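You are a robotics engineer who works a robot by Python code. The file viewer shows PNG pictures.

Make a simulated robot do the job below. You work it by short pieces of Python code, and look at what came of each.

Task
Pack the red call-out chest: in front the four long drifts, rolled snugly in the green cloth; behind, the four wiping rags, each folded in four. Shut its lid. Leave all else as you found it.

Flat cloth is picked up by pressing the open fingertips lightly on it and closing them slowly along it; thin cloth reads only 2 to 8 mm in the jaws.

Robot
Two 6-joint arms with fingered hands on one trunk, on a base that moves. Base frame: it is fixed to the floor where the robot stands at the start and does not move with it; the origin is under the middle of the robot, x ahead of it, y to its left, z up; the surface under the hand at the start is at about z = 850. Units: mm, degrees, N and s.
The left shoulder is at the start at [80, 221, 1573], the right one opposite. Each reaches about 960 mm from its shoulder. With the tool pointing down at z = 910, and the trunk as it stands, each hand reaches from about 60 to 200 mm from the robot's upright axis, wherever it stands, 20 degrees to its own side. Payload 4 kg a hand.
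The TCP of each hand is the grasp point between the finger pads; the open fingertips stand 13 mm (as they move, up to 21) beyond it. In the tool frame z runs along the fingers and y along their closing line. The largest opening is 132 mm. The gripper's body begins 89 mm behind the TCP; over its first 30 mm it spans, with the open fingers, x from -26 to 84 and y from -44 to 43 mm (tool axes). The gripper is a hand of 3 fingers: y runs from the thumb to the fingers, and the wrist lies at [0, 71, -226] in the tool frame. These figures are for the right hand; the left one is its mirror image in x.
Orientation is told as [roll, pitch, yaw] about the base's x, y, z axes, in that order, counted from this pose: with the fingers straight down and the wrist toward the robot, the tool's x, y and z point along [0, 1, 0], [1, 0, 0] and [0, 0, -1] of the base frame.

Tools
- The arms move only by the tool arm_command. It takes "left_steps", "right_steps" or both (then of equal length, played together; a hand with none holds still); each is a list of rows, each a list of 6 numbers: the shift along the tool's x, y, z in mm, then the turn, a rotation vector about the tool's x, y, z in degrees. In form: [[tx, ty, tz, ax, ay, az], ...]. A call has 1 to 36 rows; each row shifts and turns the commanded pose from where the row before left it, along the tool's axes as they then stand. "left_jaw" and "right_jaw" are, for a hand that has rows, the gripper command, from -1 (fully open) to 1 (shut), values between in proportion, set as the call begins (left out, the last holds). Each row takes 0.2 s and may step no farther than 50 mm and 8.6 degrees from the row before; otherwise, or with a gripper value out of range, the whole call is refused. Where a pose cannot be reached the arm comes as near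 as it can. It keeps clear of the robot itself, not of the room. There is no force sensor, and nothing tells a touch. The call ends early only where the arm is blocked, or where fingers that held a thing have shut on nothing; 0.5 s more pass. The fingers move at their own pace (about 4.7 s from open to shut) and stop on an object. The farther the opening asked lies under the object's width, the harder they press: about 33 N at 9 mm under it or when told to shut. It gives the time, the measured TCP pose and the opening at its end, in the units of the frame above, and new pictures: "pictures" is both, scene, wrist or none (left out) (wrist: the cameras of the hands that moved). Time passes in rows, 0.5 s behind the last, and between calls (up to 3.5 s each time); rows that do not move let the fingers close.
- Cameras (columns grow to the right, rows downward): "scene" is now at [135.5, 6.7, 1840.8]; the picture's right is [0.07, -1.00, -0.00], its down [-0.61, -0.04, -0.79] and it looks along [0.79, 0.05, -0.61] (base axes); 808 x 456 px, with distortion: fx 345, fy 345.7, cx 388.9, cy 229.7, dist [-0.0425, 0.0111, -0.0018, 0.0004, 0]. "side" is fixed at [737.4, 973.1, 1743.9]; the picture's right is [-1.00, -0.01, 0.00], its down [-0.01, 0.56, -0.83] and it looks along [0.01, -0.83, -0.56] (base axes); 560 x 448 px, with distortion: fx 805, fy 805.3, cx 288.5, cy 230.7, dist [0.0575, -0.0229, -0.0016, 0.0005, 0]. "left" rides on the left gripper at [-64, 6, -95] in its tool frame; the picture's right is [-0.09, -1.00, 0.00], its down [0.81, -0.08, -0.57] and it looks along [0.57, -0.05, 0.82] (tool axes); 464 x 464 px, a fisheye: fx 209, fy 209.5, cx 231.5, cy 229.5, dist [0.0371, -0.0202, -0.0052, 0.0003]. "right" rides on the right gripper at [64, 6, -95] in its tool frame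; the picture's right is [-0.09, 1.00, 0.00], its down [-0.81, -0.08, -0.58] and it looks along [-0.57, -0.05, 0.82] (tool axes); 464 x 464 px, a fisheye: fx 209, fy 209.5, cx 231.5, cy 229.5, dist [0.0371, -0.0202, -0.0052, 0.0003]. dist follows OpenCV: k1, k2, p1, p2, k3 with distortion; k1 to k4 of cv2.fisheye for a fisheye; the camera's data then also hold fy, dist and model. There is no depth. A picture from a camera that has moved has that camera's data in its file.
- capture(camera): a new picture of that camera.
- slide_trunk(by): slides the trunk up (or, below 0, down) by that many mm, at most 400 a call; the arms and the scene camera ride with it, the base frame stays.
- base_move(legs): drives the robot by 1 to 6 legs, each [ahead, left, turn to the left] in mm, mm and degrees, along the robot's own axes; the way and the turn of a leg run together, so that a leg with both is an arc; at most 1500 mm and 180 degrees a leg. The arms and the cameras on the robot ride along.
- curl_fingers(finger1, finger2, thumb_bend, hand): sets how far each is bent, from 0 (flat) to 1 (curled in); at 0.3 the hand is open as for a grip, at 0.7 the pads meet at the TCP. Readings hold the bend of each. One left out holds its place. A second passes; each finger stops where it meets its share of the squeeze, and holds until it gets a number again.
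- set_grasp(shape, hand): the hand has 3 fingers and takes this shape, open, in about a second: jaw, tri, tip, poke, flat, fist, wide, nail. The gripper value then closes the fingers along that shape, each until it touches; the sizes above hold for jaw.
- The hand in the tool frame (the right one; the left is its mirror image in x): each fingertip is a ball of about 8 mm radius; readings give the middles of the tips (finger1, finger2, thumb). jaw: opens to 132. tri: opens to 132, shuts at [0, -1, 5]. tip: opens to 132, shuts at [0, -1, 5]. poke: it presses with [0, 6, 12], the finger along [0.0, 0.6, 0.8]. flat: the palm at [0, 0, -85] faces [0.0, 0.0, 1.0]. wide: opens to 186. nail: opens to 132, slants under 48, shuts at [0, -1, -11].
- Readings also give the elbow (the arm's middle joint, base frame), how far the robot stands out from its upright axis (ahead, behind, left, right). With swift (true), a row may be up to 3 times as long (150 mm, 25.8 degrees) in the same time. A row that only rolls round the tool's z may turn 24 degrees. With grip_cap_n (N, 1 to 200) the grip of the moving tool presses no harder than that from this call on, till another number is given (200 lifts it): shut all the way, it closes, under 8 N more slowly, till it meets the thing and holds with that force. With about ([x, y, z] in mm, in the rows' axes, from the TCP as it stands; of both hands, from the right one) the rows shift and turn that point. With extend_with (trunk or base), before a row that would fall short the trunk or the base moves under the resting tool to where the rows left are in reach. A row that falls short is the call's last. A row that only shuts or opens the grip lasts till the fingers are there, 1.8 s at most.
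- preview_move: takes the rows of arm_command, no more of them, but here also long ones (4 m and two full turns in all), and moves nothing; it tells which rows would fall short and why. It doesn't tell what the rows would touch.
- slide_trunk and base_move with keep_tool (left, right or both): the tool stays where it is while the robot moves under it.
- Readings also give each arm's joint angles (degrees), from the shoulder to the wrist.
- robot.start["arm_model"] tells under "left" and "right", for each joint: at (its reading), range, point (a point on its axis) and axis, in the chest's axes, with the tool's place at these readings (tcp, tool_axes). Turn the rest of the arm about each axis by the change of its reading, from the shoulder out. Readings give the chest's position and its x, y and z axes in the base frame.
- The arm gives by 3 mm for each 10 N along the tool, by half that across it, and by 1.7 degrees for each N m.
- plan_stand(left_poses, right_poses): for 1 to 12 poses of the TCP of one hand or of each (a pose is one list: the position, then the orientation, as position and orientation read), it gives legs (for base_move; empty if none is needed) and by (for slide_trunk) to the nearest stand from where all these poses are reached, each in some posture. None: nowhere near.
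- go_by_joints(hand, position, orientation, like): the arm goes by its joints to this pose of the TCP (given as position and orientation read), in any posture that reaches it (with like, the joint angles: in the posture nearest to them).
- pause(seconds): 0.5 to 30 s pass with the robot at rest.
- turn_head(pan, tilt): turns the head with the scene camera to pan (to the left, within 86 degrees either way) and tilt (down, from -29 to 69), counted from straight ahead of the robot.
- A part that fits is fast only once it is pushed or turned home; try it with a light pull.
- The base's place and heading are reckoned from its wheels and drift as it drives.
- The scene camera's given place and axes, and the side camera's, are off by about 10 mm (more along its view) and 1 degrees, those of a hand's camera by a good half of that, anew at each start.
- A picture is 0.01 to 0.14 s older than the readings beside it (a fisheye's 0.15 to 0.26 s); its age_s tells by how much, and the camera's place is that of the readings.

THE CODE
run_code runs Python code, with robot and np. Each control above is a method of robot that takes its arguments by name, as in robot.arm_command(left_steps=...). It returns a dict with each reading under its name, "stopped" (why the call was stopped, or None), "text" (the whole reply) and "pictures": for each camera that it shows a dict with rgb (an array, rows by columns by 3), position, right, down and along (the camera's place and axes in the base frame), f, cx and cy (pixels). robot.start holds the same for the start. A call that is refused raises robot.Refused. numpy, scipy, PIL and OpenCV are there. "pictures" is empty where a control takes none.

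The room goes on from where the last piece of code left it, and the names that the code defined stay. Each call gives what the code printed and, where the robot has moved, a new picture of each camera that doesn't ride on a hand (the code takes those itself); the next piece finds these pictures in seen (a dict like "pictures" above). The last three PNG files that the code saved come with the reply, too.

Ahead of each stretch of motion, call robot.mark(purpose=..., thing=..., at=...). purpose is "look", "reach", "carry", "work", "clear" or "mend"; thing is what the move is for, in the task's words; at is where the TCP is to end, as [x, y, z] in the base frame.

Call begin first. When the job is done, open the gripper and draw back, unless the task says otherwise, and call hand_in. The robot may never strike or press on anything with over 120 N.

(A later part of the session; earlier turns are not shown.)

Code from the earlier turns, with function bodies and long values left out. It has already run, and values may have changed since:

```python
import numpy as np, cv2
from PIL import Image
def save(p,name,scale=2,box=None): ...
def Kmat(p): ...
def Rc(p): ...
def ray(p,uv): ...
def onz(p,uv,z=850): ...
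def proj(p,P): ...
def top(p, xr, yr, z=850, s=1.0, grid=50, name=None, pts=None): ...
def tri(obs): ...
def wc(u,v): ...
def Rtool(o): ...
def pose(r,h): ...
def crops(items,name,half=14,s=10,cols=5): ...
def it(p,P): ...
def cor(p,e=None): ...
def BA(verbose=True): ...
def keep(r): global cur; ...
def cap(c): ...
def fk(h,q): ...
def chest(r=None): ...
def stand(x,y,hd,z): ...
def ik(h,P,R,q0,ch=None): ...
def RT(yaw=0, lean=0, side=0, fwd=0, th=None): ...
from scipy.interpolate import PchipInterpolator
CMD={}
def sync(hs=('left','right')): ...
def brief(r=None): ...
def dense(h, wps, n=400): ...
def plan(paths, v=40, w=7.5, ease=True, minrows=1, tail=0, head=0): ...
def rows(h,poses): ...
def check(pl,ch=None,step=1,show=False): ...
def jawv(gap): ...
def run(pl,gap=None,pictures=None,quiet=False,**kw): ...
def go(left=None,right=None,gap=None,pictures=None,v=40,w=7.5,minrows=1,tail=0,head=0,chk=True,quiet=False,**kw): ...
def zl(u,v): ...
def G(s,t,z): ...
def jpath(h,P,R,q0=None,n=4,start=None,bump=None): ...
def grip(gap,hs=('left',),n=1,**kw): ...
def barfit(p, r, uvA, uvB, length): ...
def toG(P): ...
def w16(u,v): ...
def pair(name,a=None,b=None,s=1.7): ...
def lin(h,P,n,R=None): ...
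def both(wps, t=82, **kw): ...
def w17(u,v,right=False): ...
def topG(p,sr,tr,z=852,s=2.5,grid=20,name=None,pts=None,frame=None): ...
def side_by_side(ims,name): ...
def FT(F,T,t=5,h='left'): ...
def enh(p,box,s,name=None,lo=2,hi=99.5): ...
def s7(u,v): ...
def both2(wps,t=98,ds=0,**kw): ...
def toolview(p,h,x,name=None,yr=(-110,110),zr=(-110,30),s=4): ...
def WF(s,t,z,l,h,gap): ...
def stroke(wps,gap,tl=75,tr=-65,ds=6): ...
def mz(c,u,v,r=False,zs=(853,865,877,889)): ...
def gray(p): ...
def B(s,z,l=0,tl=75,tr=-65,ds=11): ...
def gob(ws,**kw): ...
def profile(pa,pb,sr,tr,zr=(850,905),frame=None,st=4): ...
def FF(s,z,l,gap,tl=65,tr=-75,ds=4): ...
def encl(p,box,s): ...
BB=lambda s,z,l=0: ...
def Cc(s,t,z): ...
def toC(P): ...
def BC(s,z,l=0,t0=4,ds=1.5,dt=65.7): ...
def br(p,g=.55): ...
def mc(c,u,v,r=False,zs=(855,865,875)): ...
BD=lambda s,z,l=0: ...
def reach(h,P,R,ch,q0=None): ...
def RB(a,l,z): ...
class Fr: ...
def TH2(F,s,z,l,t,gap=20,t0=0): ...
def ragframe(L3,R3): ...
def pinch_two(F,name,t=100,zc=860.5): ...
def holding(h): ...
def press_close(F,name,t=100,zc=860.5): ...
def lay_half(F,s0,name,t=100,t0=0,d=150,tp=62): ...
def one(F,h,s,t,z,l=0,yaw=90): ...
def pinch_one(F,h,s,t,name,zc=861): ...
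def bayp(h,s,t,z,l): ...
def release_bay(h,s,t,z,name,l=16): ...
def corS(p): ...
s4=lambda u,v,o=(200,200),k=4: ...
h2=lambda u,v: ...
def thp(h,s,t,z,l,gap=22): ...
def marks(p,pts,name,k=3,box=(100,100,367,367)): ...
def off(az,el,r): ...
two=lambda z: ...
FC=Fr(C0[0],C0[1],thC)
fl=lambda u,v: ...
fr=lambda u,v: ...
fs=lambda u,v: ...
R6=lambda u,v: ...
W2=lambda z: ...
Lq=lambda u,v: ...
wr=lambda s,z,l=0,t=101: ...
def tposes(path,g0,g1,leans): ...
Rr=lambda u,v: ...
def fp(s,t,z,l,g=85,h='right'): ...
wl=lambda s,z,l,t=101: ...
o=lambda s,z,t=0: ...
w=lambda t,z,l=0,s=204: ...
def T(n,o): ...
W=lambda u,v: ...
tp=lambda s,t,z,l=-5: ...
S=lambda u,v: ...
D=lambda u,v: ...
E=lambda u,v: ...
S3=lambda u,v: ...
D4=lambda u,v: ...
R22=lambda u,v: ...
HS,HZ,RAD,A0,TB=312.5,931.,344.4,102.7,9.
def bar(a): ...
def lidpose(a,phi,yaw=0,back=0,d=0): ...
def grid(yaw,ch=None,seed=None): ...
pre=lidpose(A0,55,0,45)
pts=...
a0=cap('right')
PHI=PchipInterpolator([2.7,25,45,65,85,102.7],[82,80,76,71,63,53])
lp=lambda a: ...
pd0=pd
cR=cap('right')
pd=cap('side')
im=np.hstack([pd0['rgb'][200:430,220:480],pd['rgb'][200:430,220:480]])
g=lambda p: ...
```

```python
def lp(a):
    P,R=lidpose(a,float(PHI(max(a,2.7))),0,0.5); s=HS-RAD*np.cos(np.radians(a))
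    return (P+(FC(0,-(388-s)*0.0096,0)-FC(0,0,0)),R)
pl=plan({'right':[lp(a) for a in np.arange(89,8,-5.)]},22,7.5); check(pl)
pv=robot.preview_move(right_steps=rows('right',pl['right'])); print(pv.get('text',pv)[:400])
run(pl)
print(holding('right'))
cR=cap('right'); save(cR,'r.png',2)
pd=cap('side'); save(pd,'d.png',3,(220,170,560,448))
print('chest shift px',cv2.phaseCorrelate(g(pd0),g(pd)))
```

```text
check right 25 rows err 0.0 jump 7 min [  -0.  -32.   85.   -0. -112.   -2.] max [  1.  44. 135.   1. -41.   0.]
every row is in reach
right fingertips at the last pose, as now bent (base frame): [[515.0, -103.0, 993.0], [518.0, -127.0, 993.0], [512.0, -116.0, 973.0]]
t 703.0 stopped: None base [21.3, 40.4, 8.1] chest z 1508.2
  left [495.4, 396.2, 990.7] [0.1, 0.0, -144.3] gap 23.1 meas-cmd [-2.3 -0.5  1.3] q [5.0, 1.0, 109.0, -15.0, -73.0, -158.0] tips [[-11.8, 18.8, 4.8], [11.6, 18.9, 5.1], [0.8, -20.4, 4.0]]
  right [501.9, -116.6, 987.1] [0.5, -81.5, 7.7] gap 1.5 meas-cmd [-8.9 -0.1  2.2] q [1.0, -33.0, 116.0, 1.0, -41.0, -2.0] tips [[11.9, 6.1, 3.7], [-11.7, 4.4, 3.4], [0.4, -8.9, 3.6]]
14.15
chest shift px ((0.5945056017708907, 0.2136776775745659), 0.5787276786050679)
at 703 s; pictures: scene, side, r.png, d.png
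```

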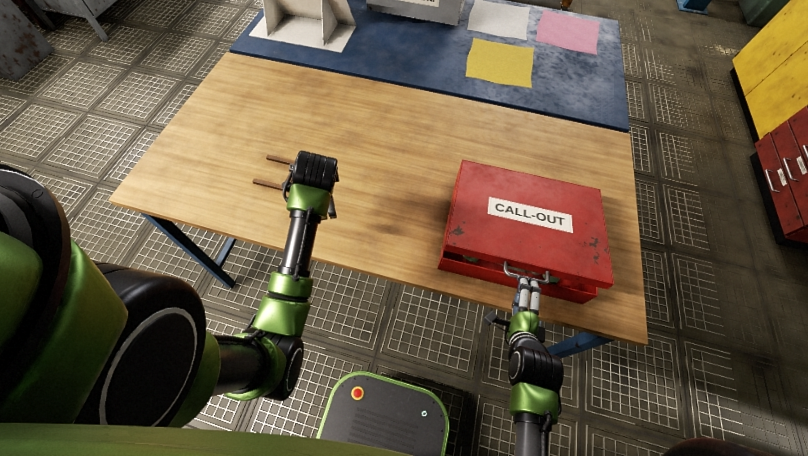

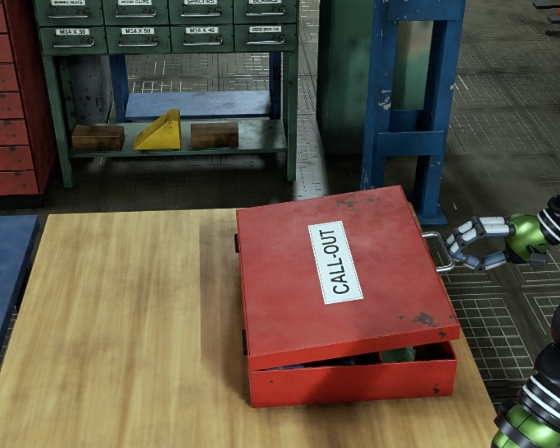

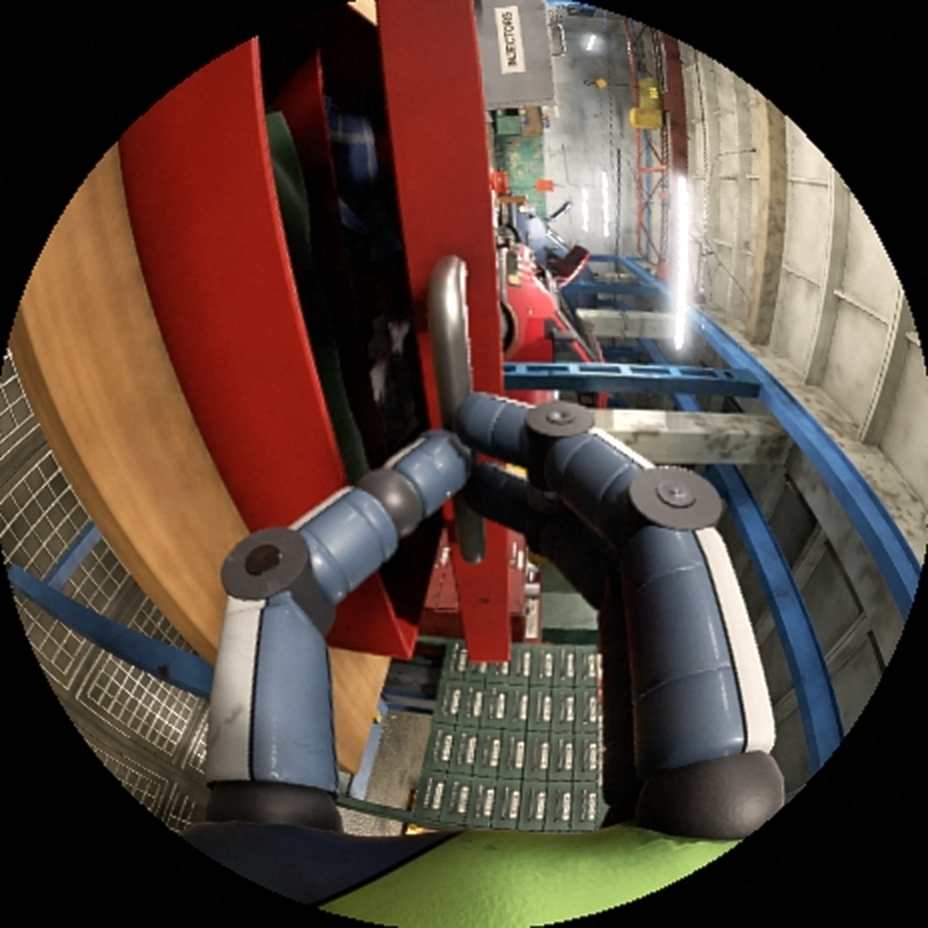

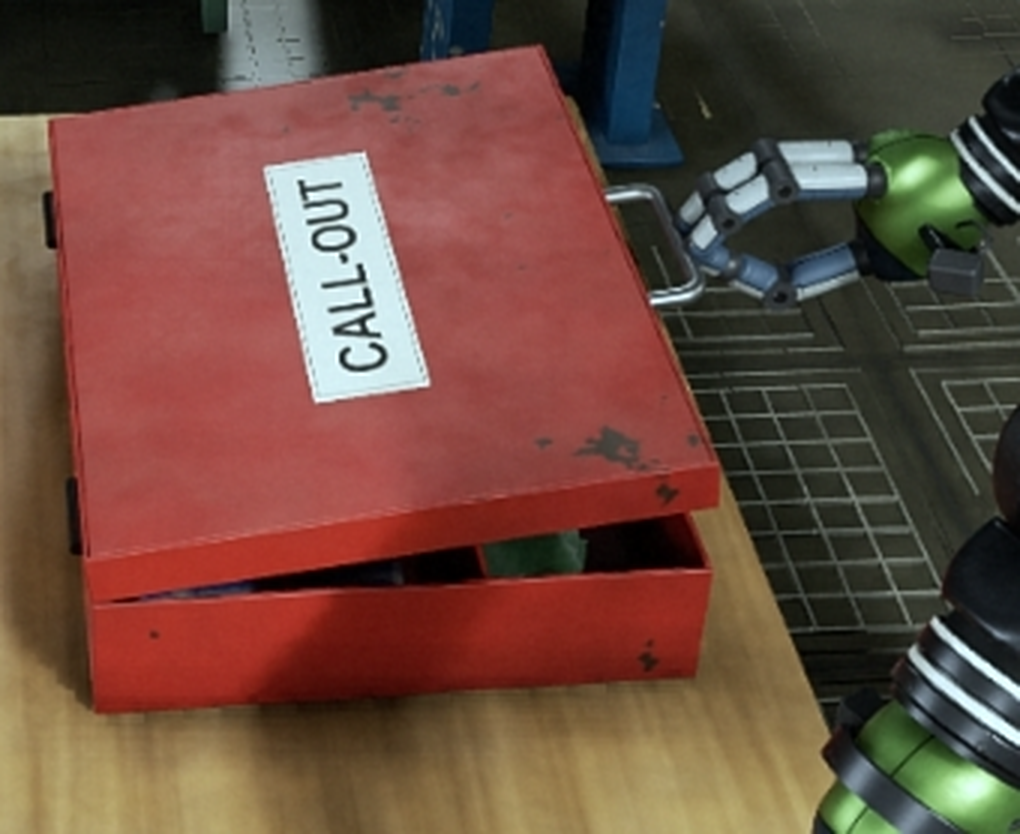

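```python
def lq(a,back):
    P,R=lp(a); return (P-R[:,2]*back,R)
go(right=[lq(8,3),lq(6,4.5),lq(4,4.5),lq(2.2,4.5)],v=6,tail=1)
print(holding('right'))
cR=cap('right'); save(cR,'r.png',2)
pd=cap('side'); save(pd,'d.png',3,(220,170,560,448))
```

```text
check right 9 rows err 0.0 jump 2 min [  1. -32. 106.   1. -41.  -2.] max [  1. -31. 113.   1. -34.  -2.]
t 705.0 stopped: None base [21.2, 40.4, 8.1] chest z 1508.3
  left [496.5, 396.5, 990.0] [0.1, -0.1, -144.3] gap 23.1 meas-cmd [-1.2 -0.2  0.6] q [5.0, 1.0, 109.0, -15.0, -73.0, -158.0] tips [[-11.8, 18.8, 4.8], [11.6, 18.9, 5.1], [0.8, -20.4, 4.0]]
  right [496.8, -117.4, 946.5] [0.2, -81.4, 8.1] gap 0.8 meas-cmd [-5.6  0.3  1.6] q [1.0, -32.0, 108.0, 2.0, -34.0, -2.0] tips [[11.7, 4.2, 2.9], [-11.9, 4.0, 4.3], [0.4, -8.9, 3.6]]
13.0
at 705 s; pictures: scene, side, r.png, d.png
```

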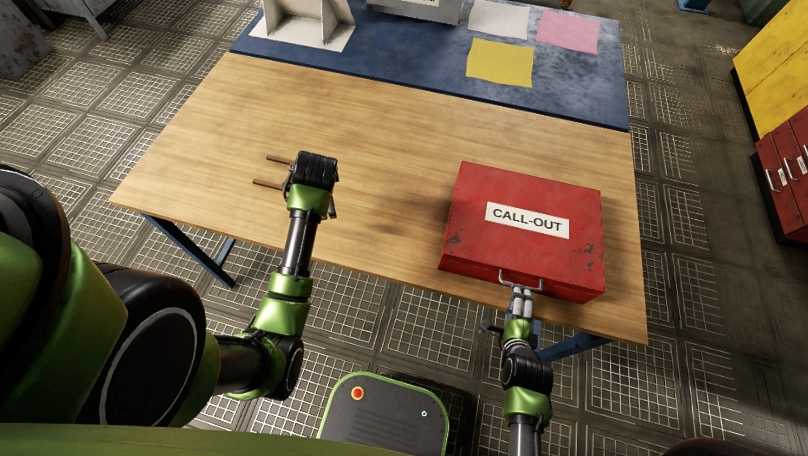

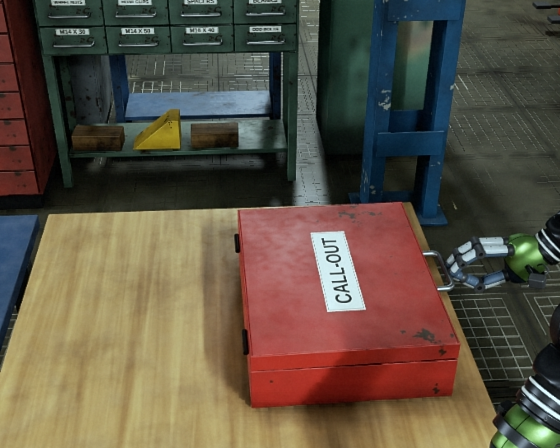

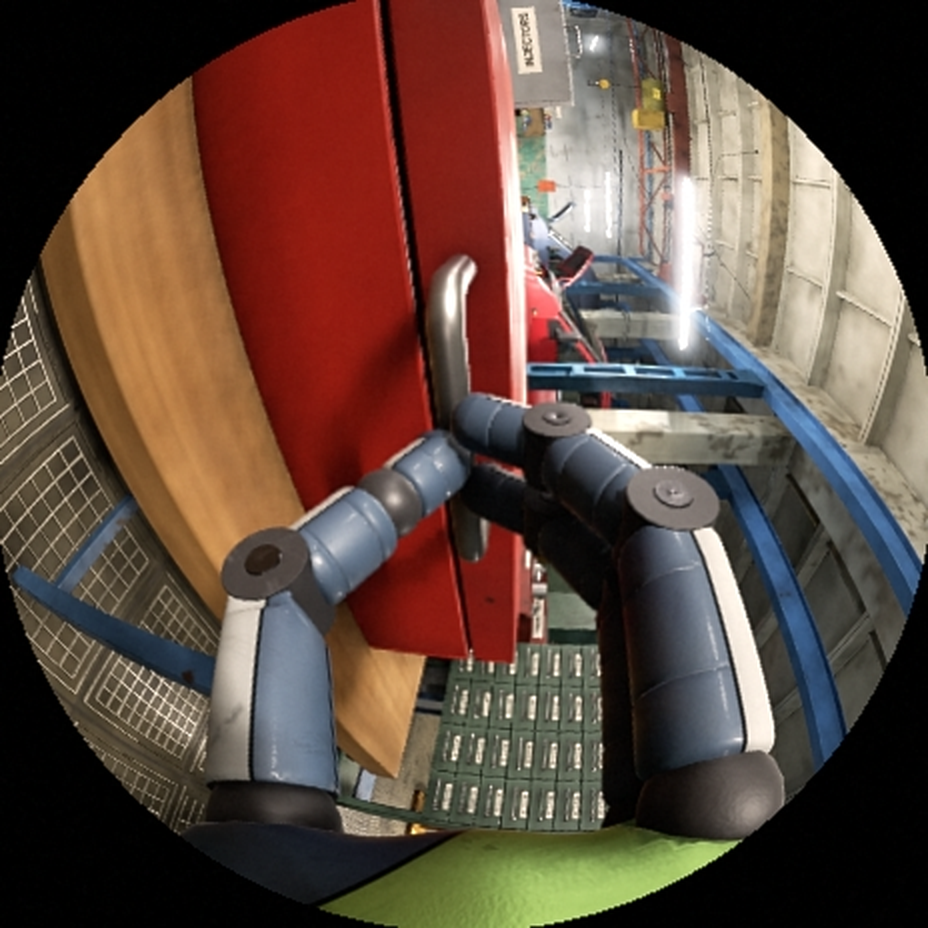

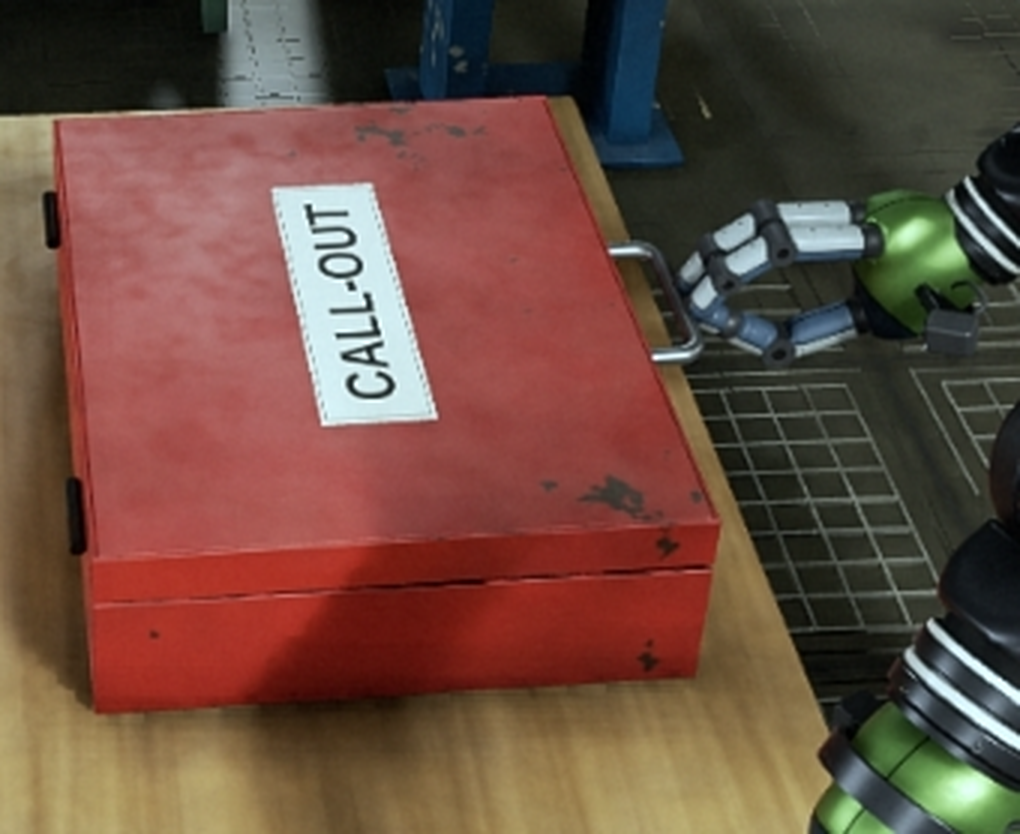

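```python
go(right=[lq(1.1,6)],v=3,tail=1)
a0=cap('right')
robot.mark(purpose='clear',thing='lid of the red call-out chest',at=(lq(1.1,70)[0]+[0,0,15]).round().tolist())
go(right=[lq(1.1,22)],v=8,quiet=True)
P,R=lq(1.1,70)
go(right=[(P+[0,0,15],R)],v=14,gap=60,tail=2)
cR=cap('right'); pair('r.png',a0,cR,s=2)
pd=cap('side'); save(pd,'d.png',4,(220,170,500,430))
```

```text
check right 5 rows err 0.0 jump 2 min [  1. -31. 105.   2. -34.  -2.] max [  1. -31. 106.   2. -33.  -2.]
t 706.2 stopped: None base [21.3, 40.4, 8.1] chest z 1508.4
  left [496.1, 396.4, 990.1] [0.1, -0.1, -144.3] gap 23.1 meas-cmd [-1.6 -0.3  0.7] q [5.0, 1.0, 109.0, -15.0, -73.0, -158.0] tips [[-11.8, 18.8, 4.8], [11.6, 18.9, 5.1], [0.8, -20.4, 4.0]]
  right [496.1, -117.3, 942.9] [0.3, -81.8, 8.0] gap 0.6 meas-cmd [-4.7  0.6  4.4] q [1.0, -32.0, 107.0, 2.0, -33.0, -2.0] tips [[13.0, 6.0, 3.4], [-11.7, 5.5, 4.1], [0.2, -6.8, 3.3]]
 check right 2 rows err 0.0 jump 1 min [  1. -33. 106.   2. -32.  -3.] max [  1. -32. 107.   2. -32.  -2.]
 check right 7 rows err 0.0 jump 2 min [  1. -41. 108.   2. -32.  -4.] max [  2. -34. 114.   3. -31.  -3.]
t 709.6 stopped: None base [21.3, 40.4, 8.1] chest z 1508.3
  left [496.7, 396.6, 989.8] [0.1, -0.1, -144.3] gap 23.1 meas-cmd [-1.  -0.1  0.4] q [5.0, 1.0, 109.0, -15.0, -73.0, -158.0] tips [[-11.8, 18.8, 4.8], [11.6, 18.9, 5.1], [0.8, -20.4, 4.0]]
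  right [437.5, -126.8, 962.6] [1.0, -82.1, 7.3] gap 59.4 meas-cmd [-0.6  0.2  0.2] q [2.0, -42.0, 114.0, 4.0, -30.0, -5.0] tips [[11.9, 37.6, 5.3], [-11.9, 38.2, 5.5], [0.3, -38.4, 4.9]]
at 710 s; pictures: scene, side, r.png, d.png
```

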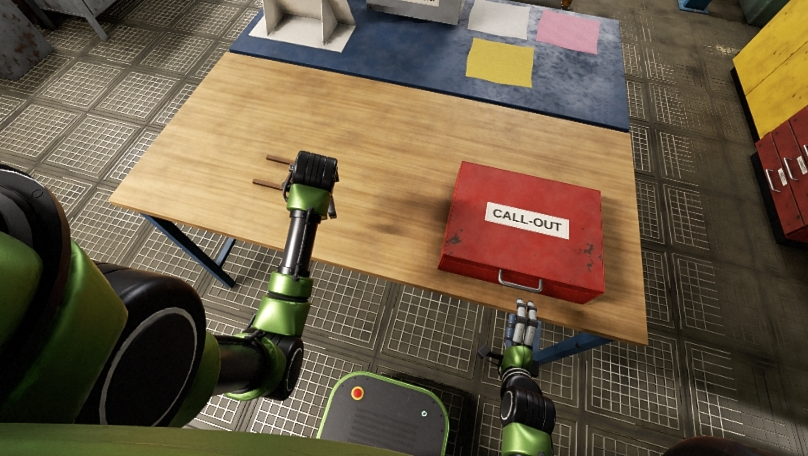

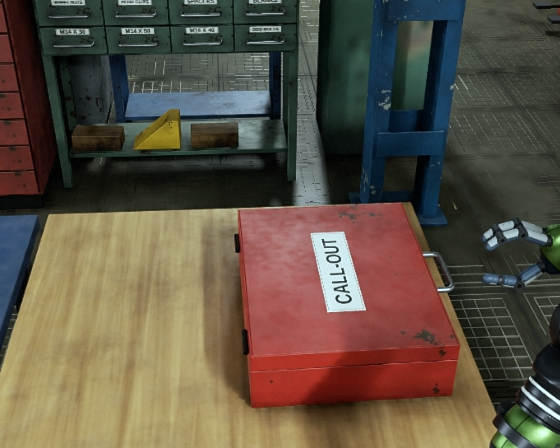

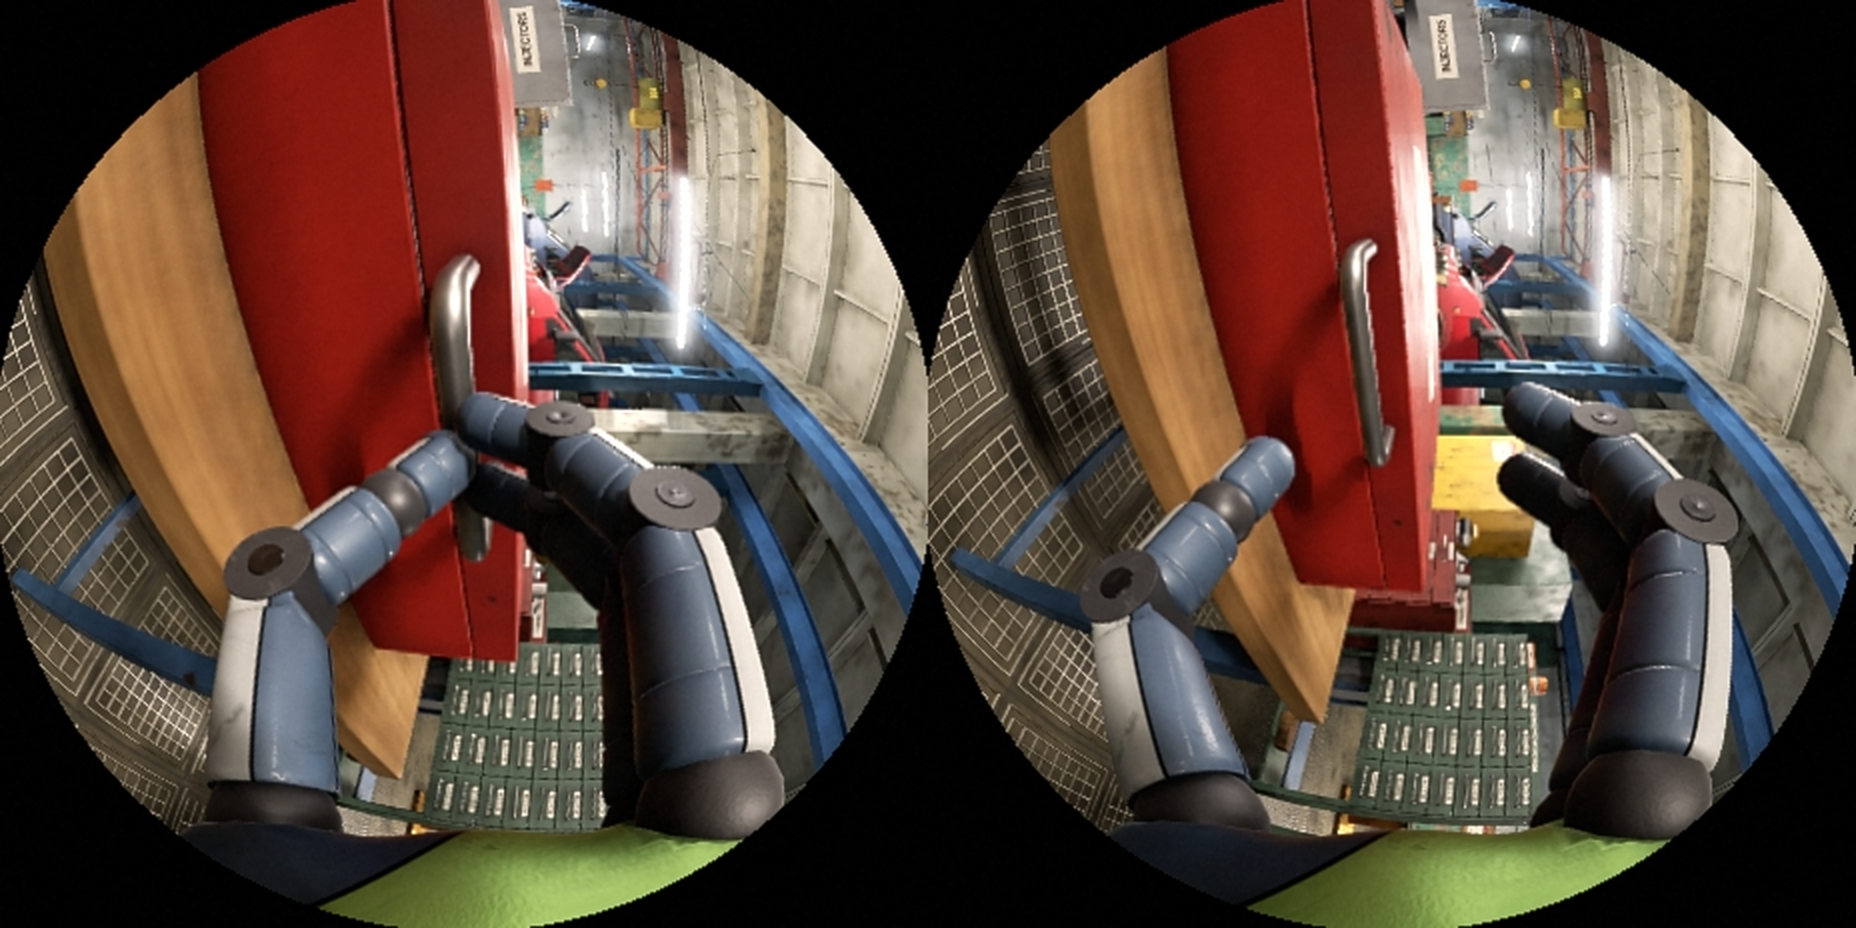

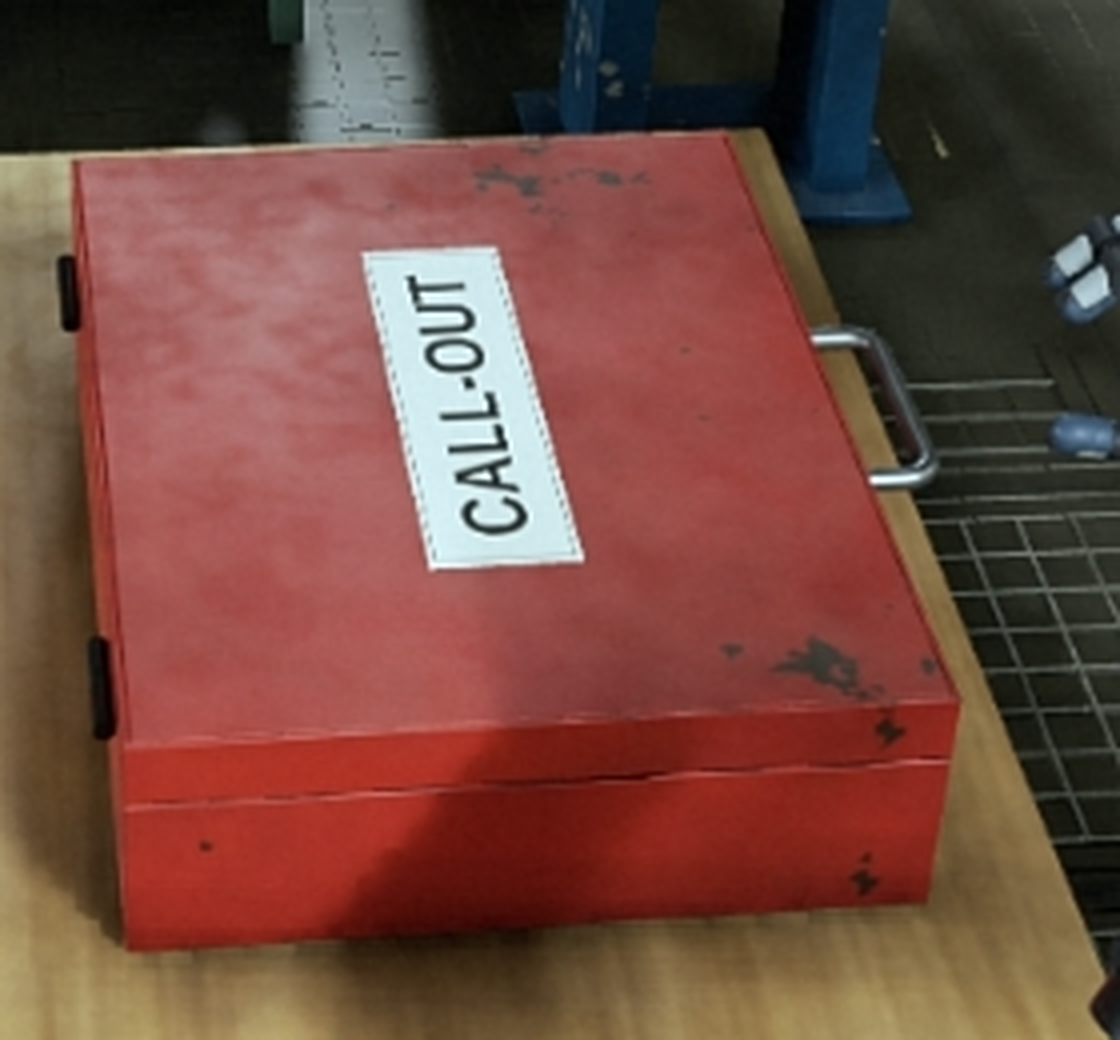

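```python
PL,RL=CMD['left']; PR,RR=CMD['right']
robot.mark(purpose='clear',thing='red call-out chest',at=(PR+[-10,-15,85]).round().tolist())
go(left=[(PL+[-25,5,60],RL)],right=[(PR+[-10,-15,85],RR)],v=9,gap=100)
ps=cap('scene'); pd=cap('side')
p0=robot.start['pictures']['scene']; p0['cam']='scene'; d0=robot.start['pictures']['side']
a=top(cor(p0),(350,1500),(-500,1100),851,0.55,100); b=top(cor(ps),(350,1500),(-500,1100),851,0.55,100)
Image.fromarray(np.vstack([np.array(a),np.array(b)])).save('t.png')
save(np.hstack([d0['rgb'],pd['rgb']]),'d.png',1.5)
```

```text
check left 11 rows err 0.0 jump 1 min [   5.    1.  109.  -15.  -83. -162.] max [   7.    2.  119.  -13.  -73. -158.]
 check right 11 rows err 0.0 jump 2 min [  3. -47. 115.   3. -43. -17.] max [ 11. -41. 130.  11. -32.  -5.]
t 713.2 stopped: None base [21.3, 40.4, 8.1] chest z 1508.3
  left [472.0, 403.5, 1049.3] [0.1, -0.1, -144.3] gap 100.2 meas-cmd [-0.7  1.8 -0.1] q [7.0, 1.0, 120.0, -13.0, -83.0, -162.0] tips [[-12.3, 57.7, 5.1], [11.7, 56.7, 5.9], [-0.4, -58.4, 3.9]]
  right [426.9, -141.2, 1047.2] [1.1, -82.0, 7.2] gap 100.2 meas-cmd [-1.2  0.8 -0.2] q [12.0, -48.0, 131.0, 12.0, -42.0, -18.0] tips [[11.5, 57.5, 4.9], [-11.2, 57.6, 5.1], [0.2, -58.8, 4.1]]
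at 713 s; pictures: scene, side, t.png, d.png
```

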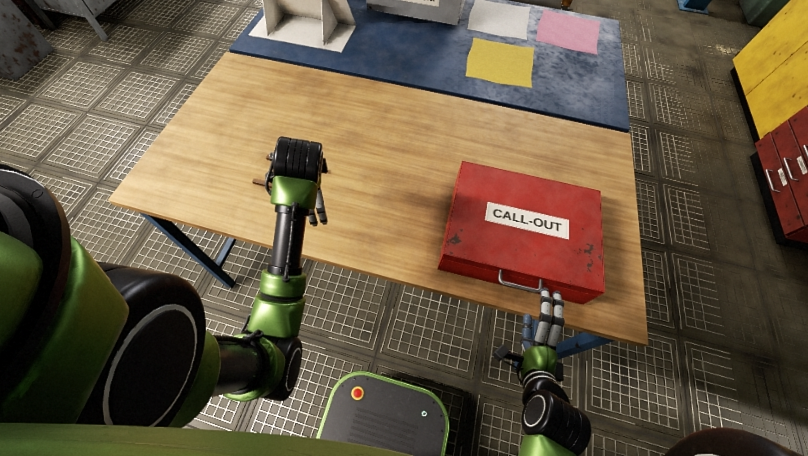

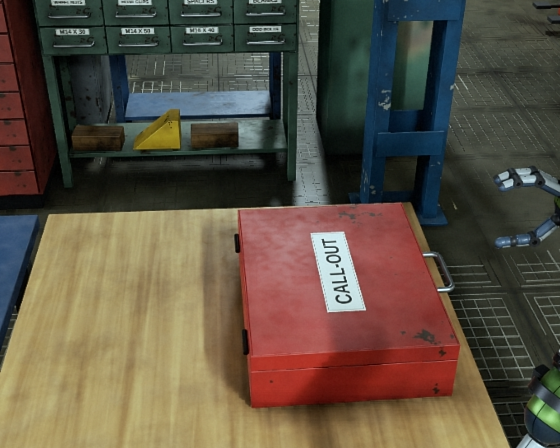

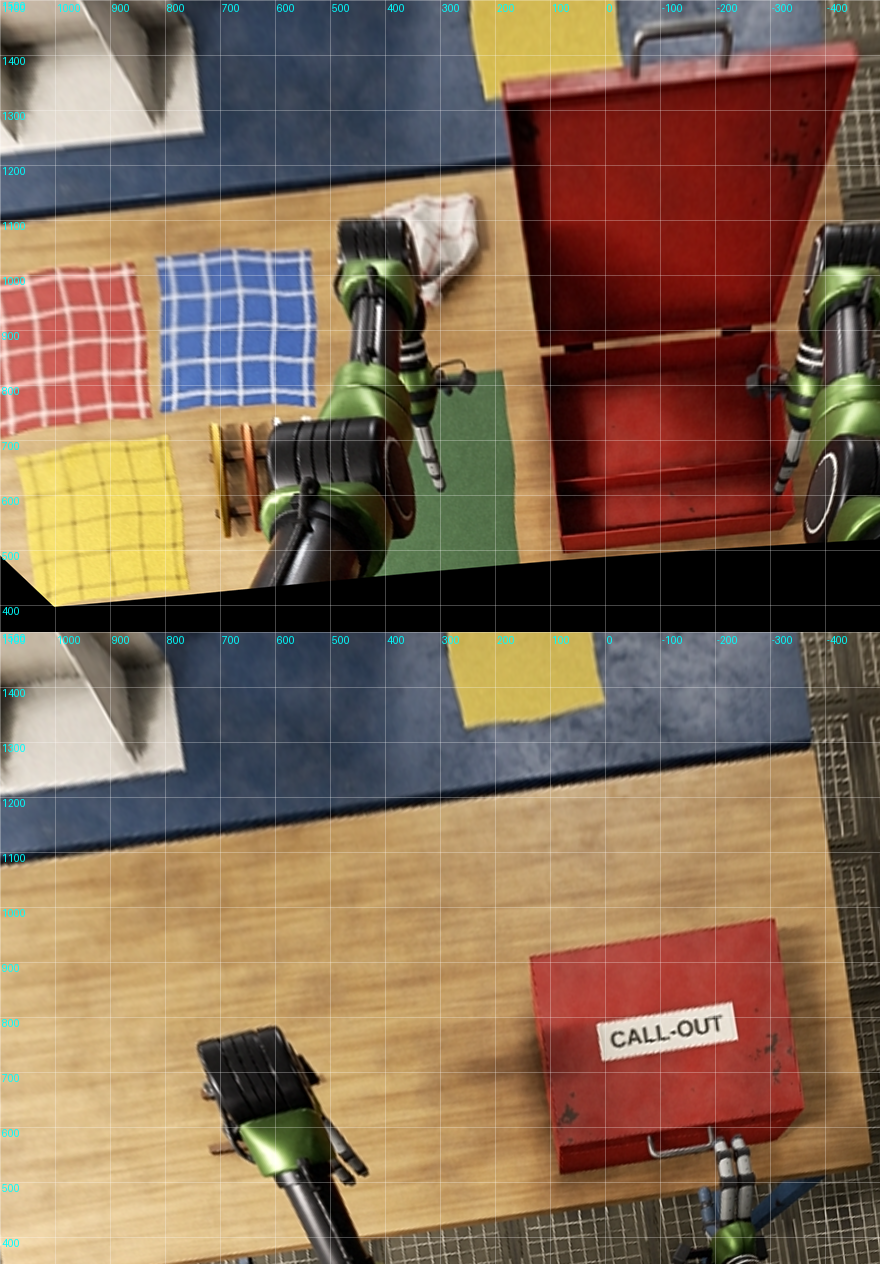

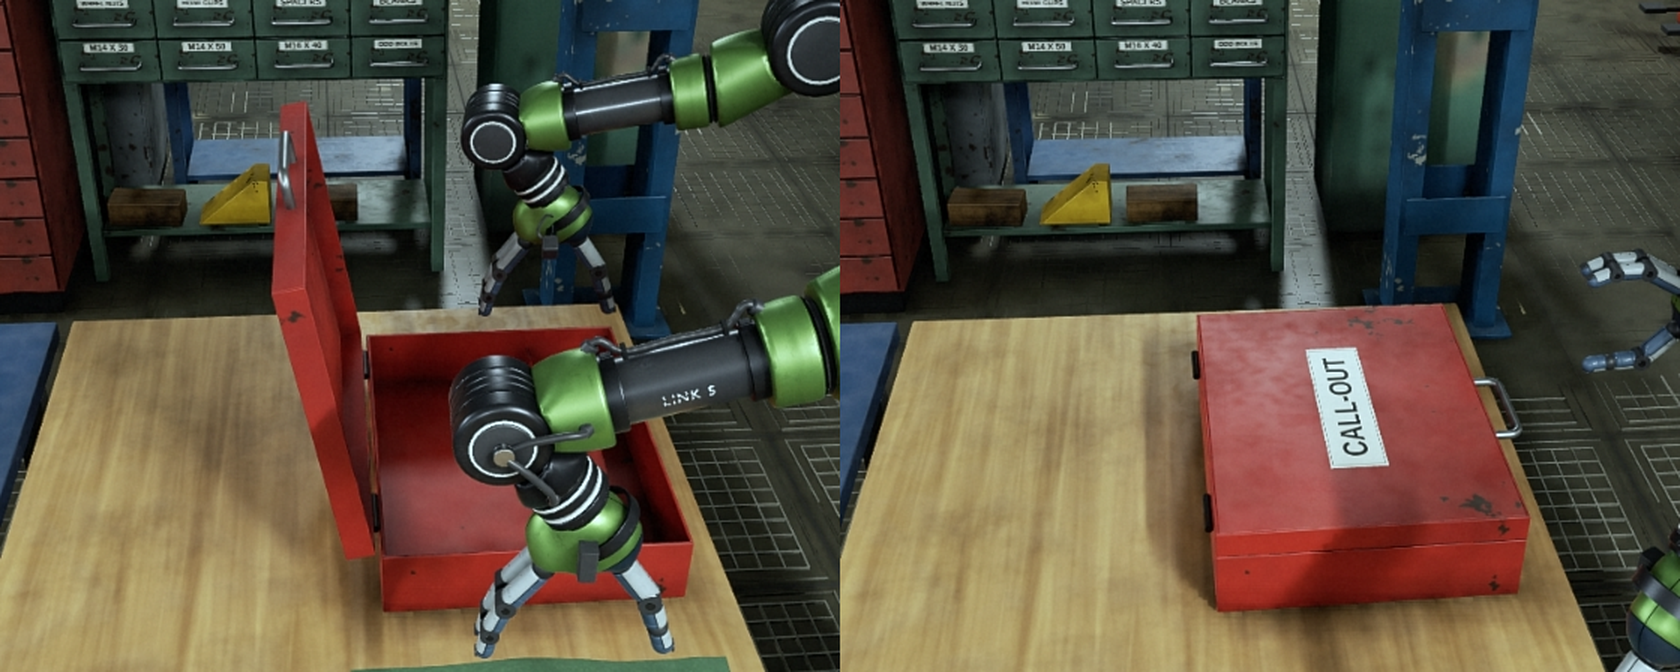

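Request:
hand_in()

```text
Handed in.
```

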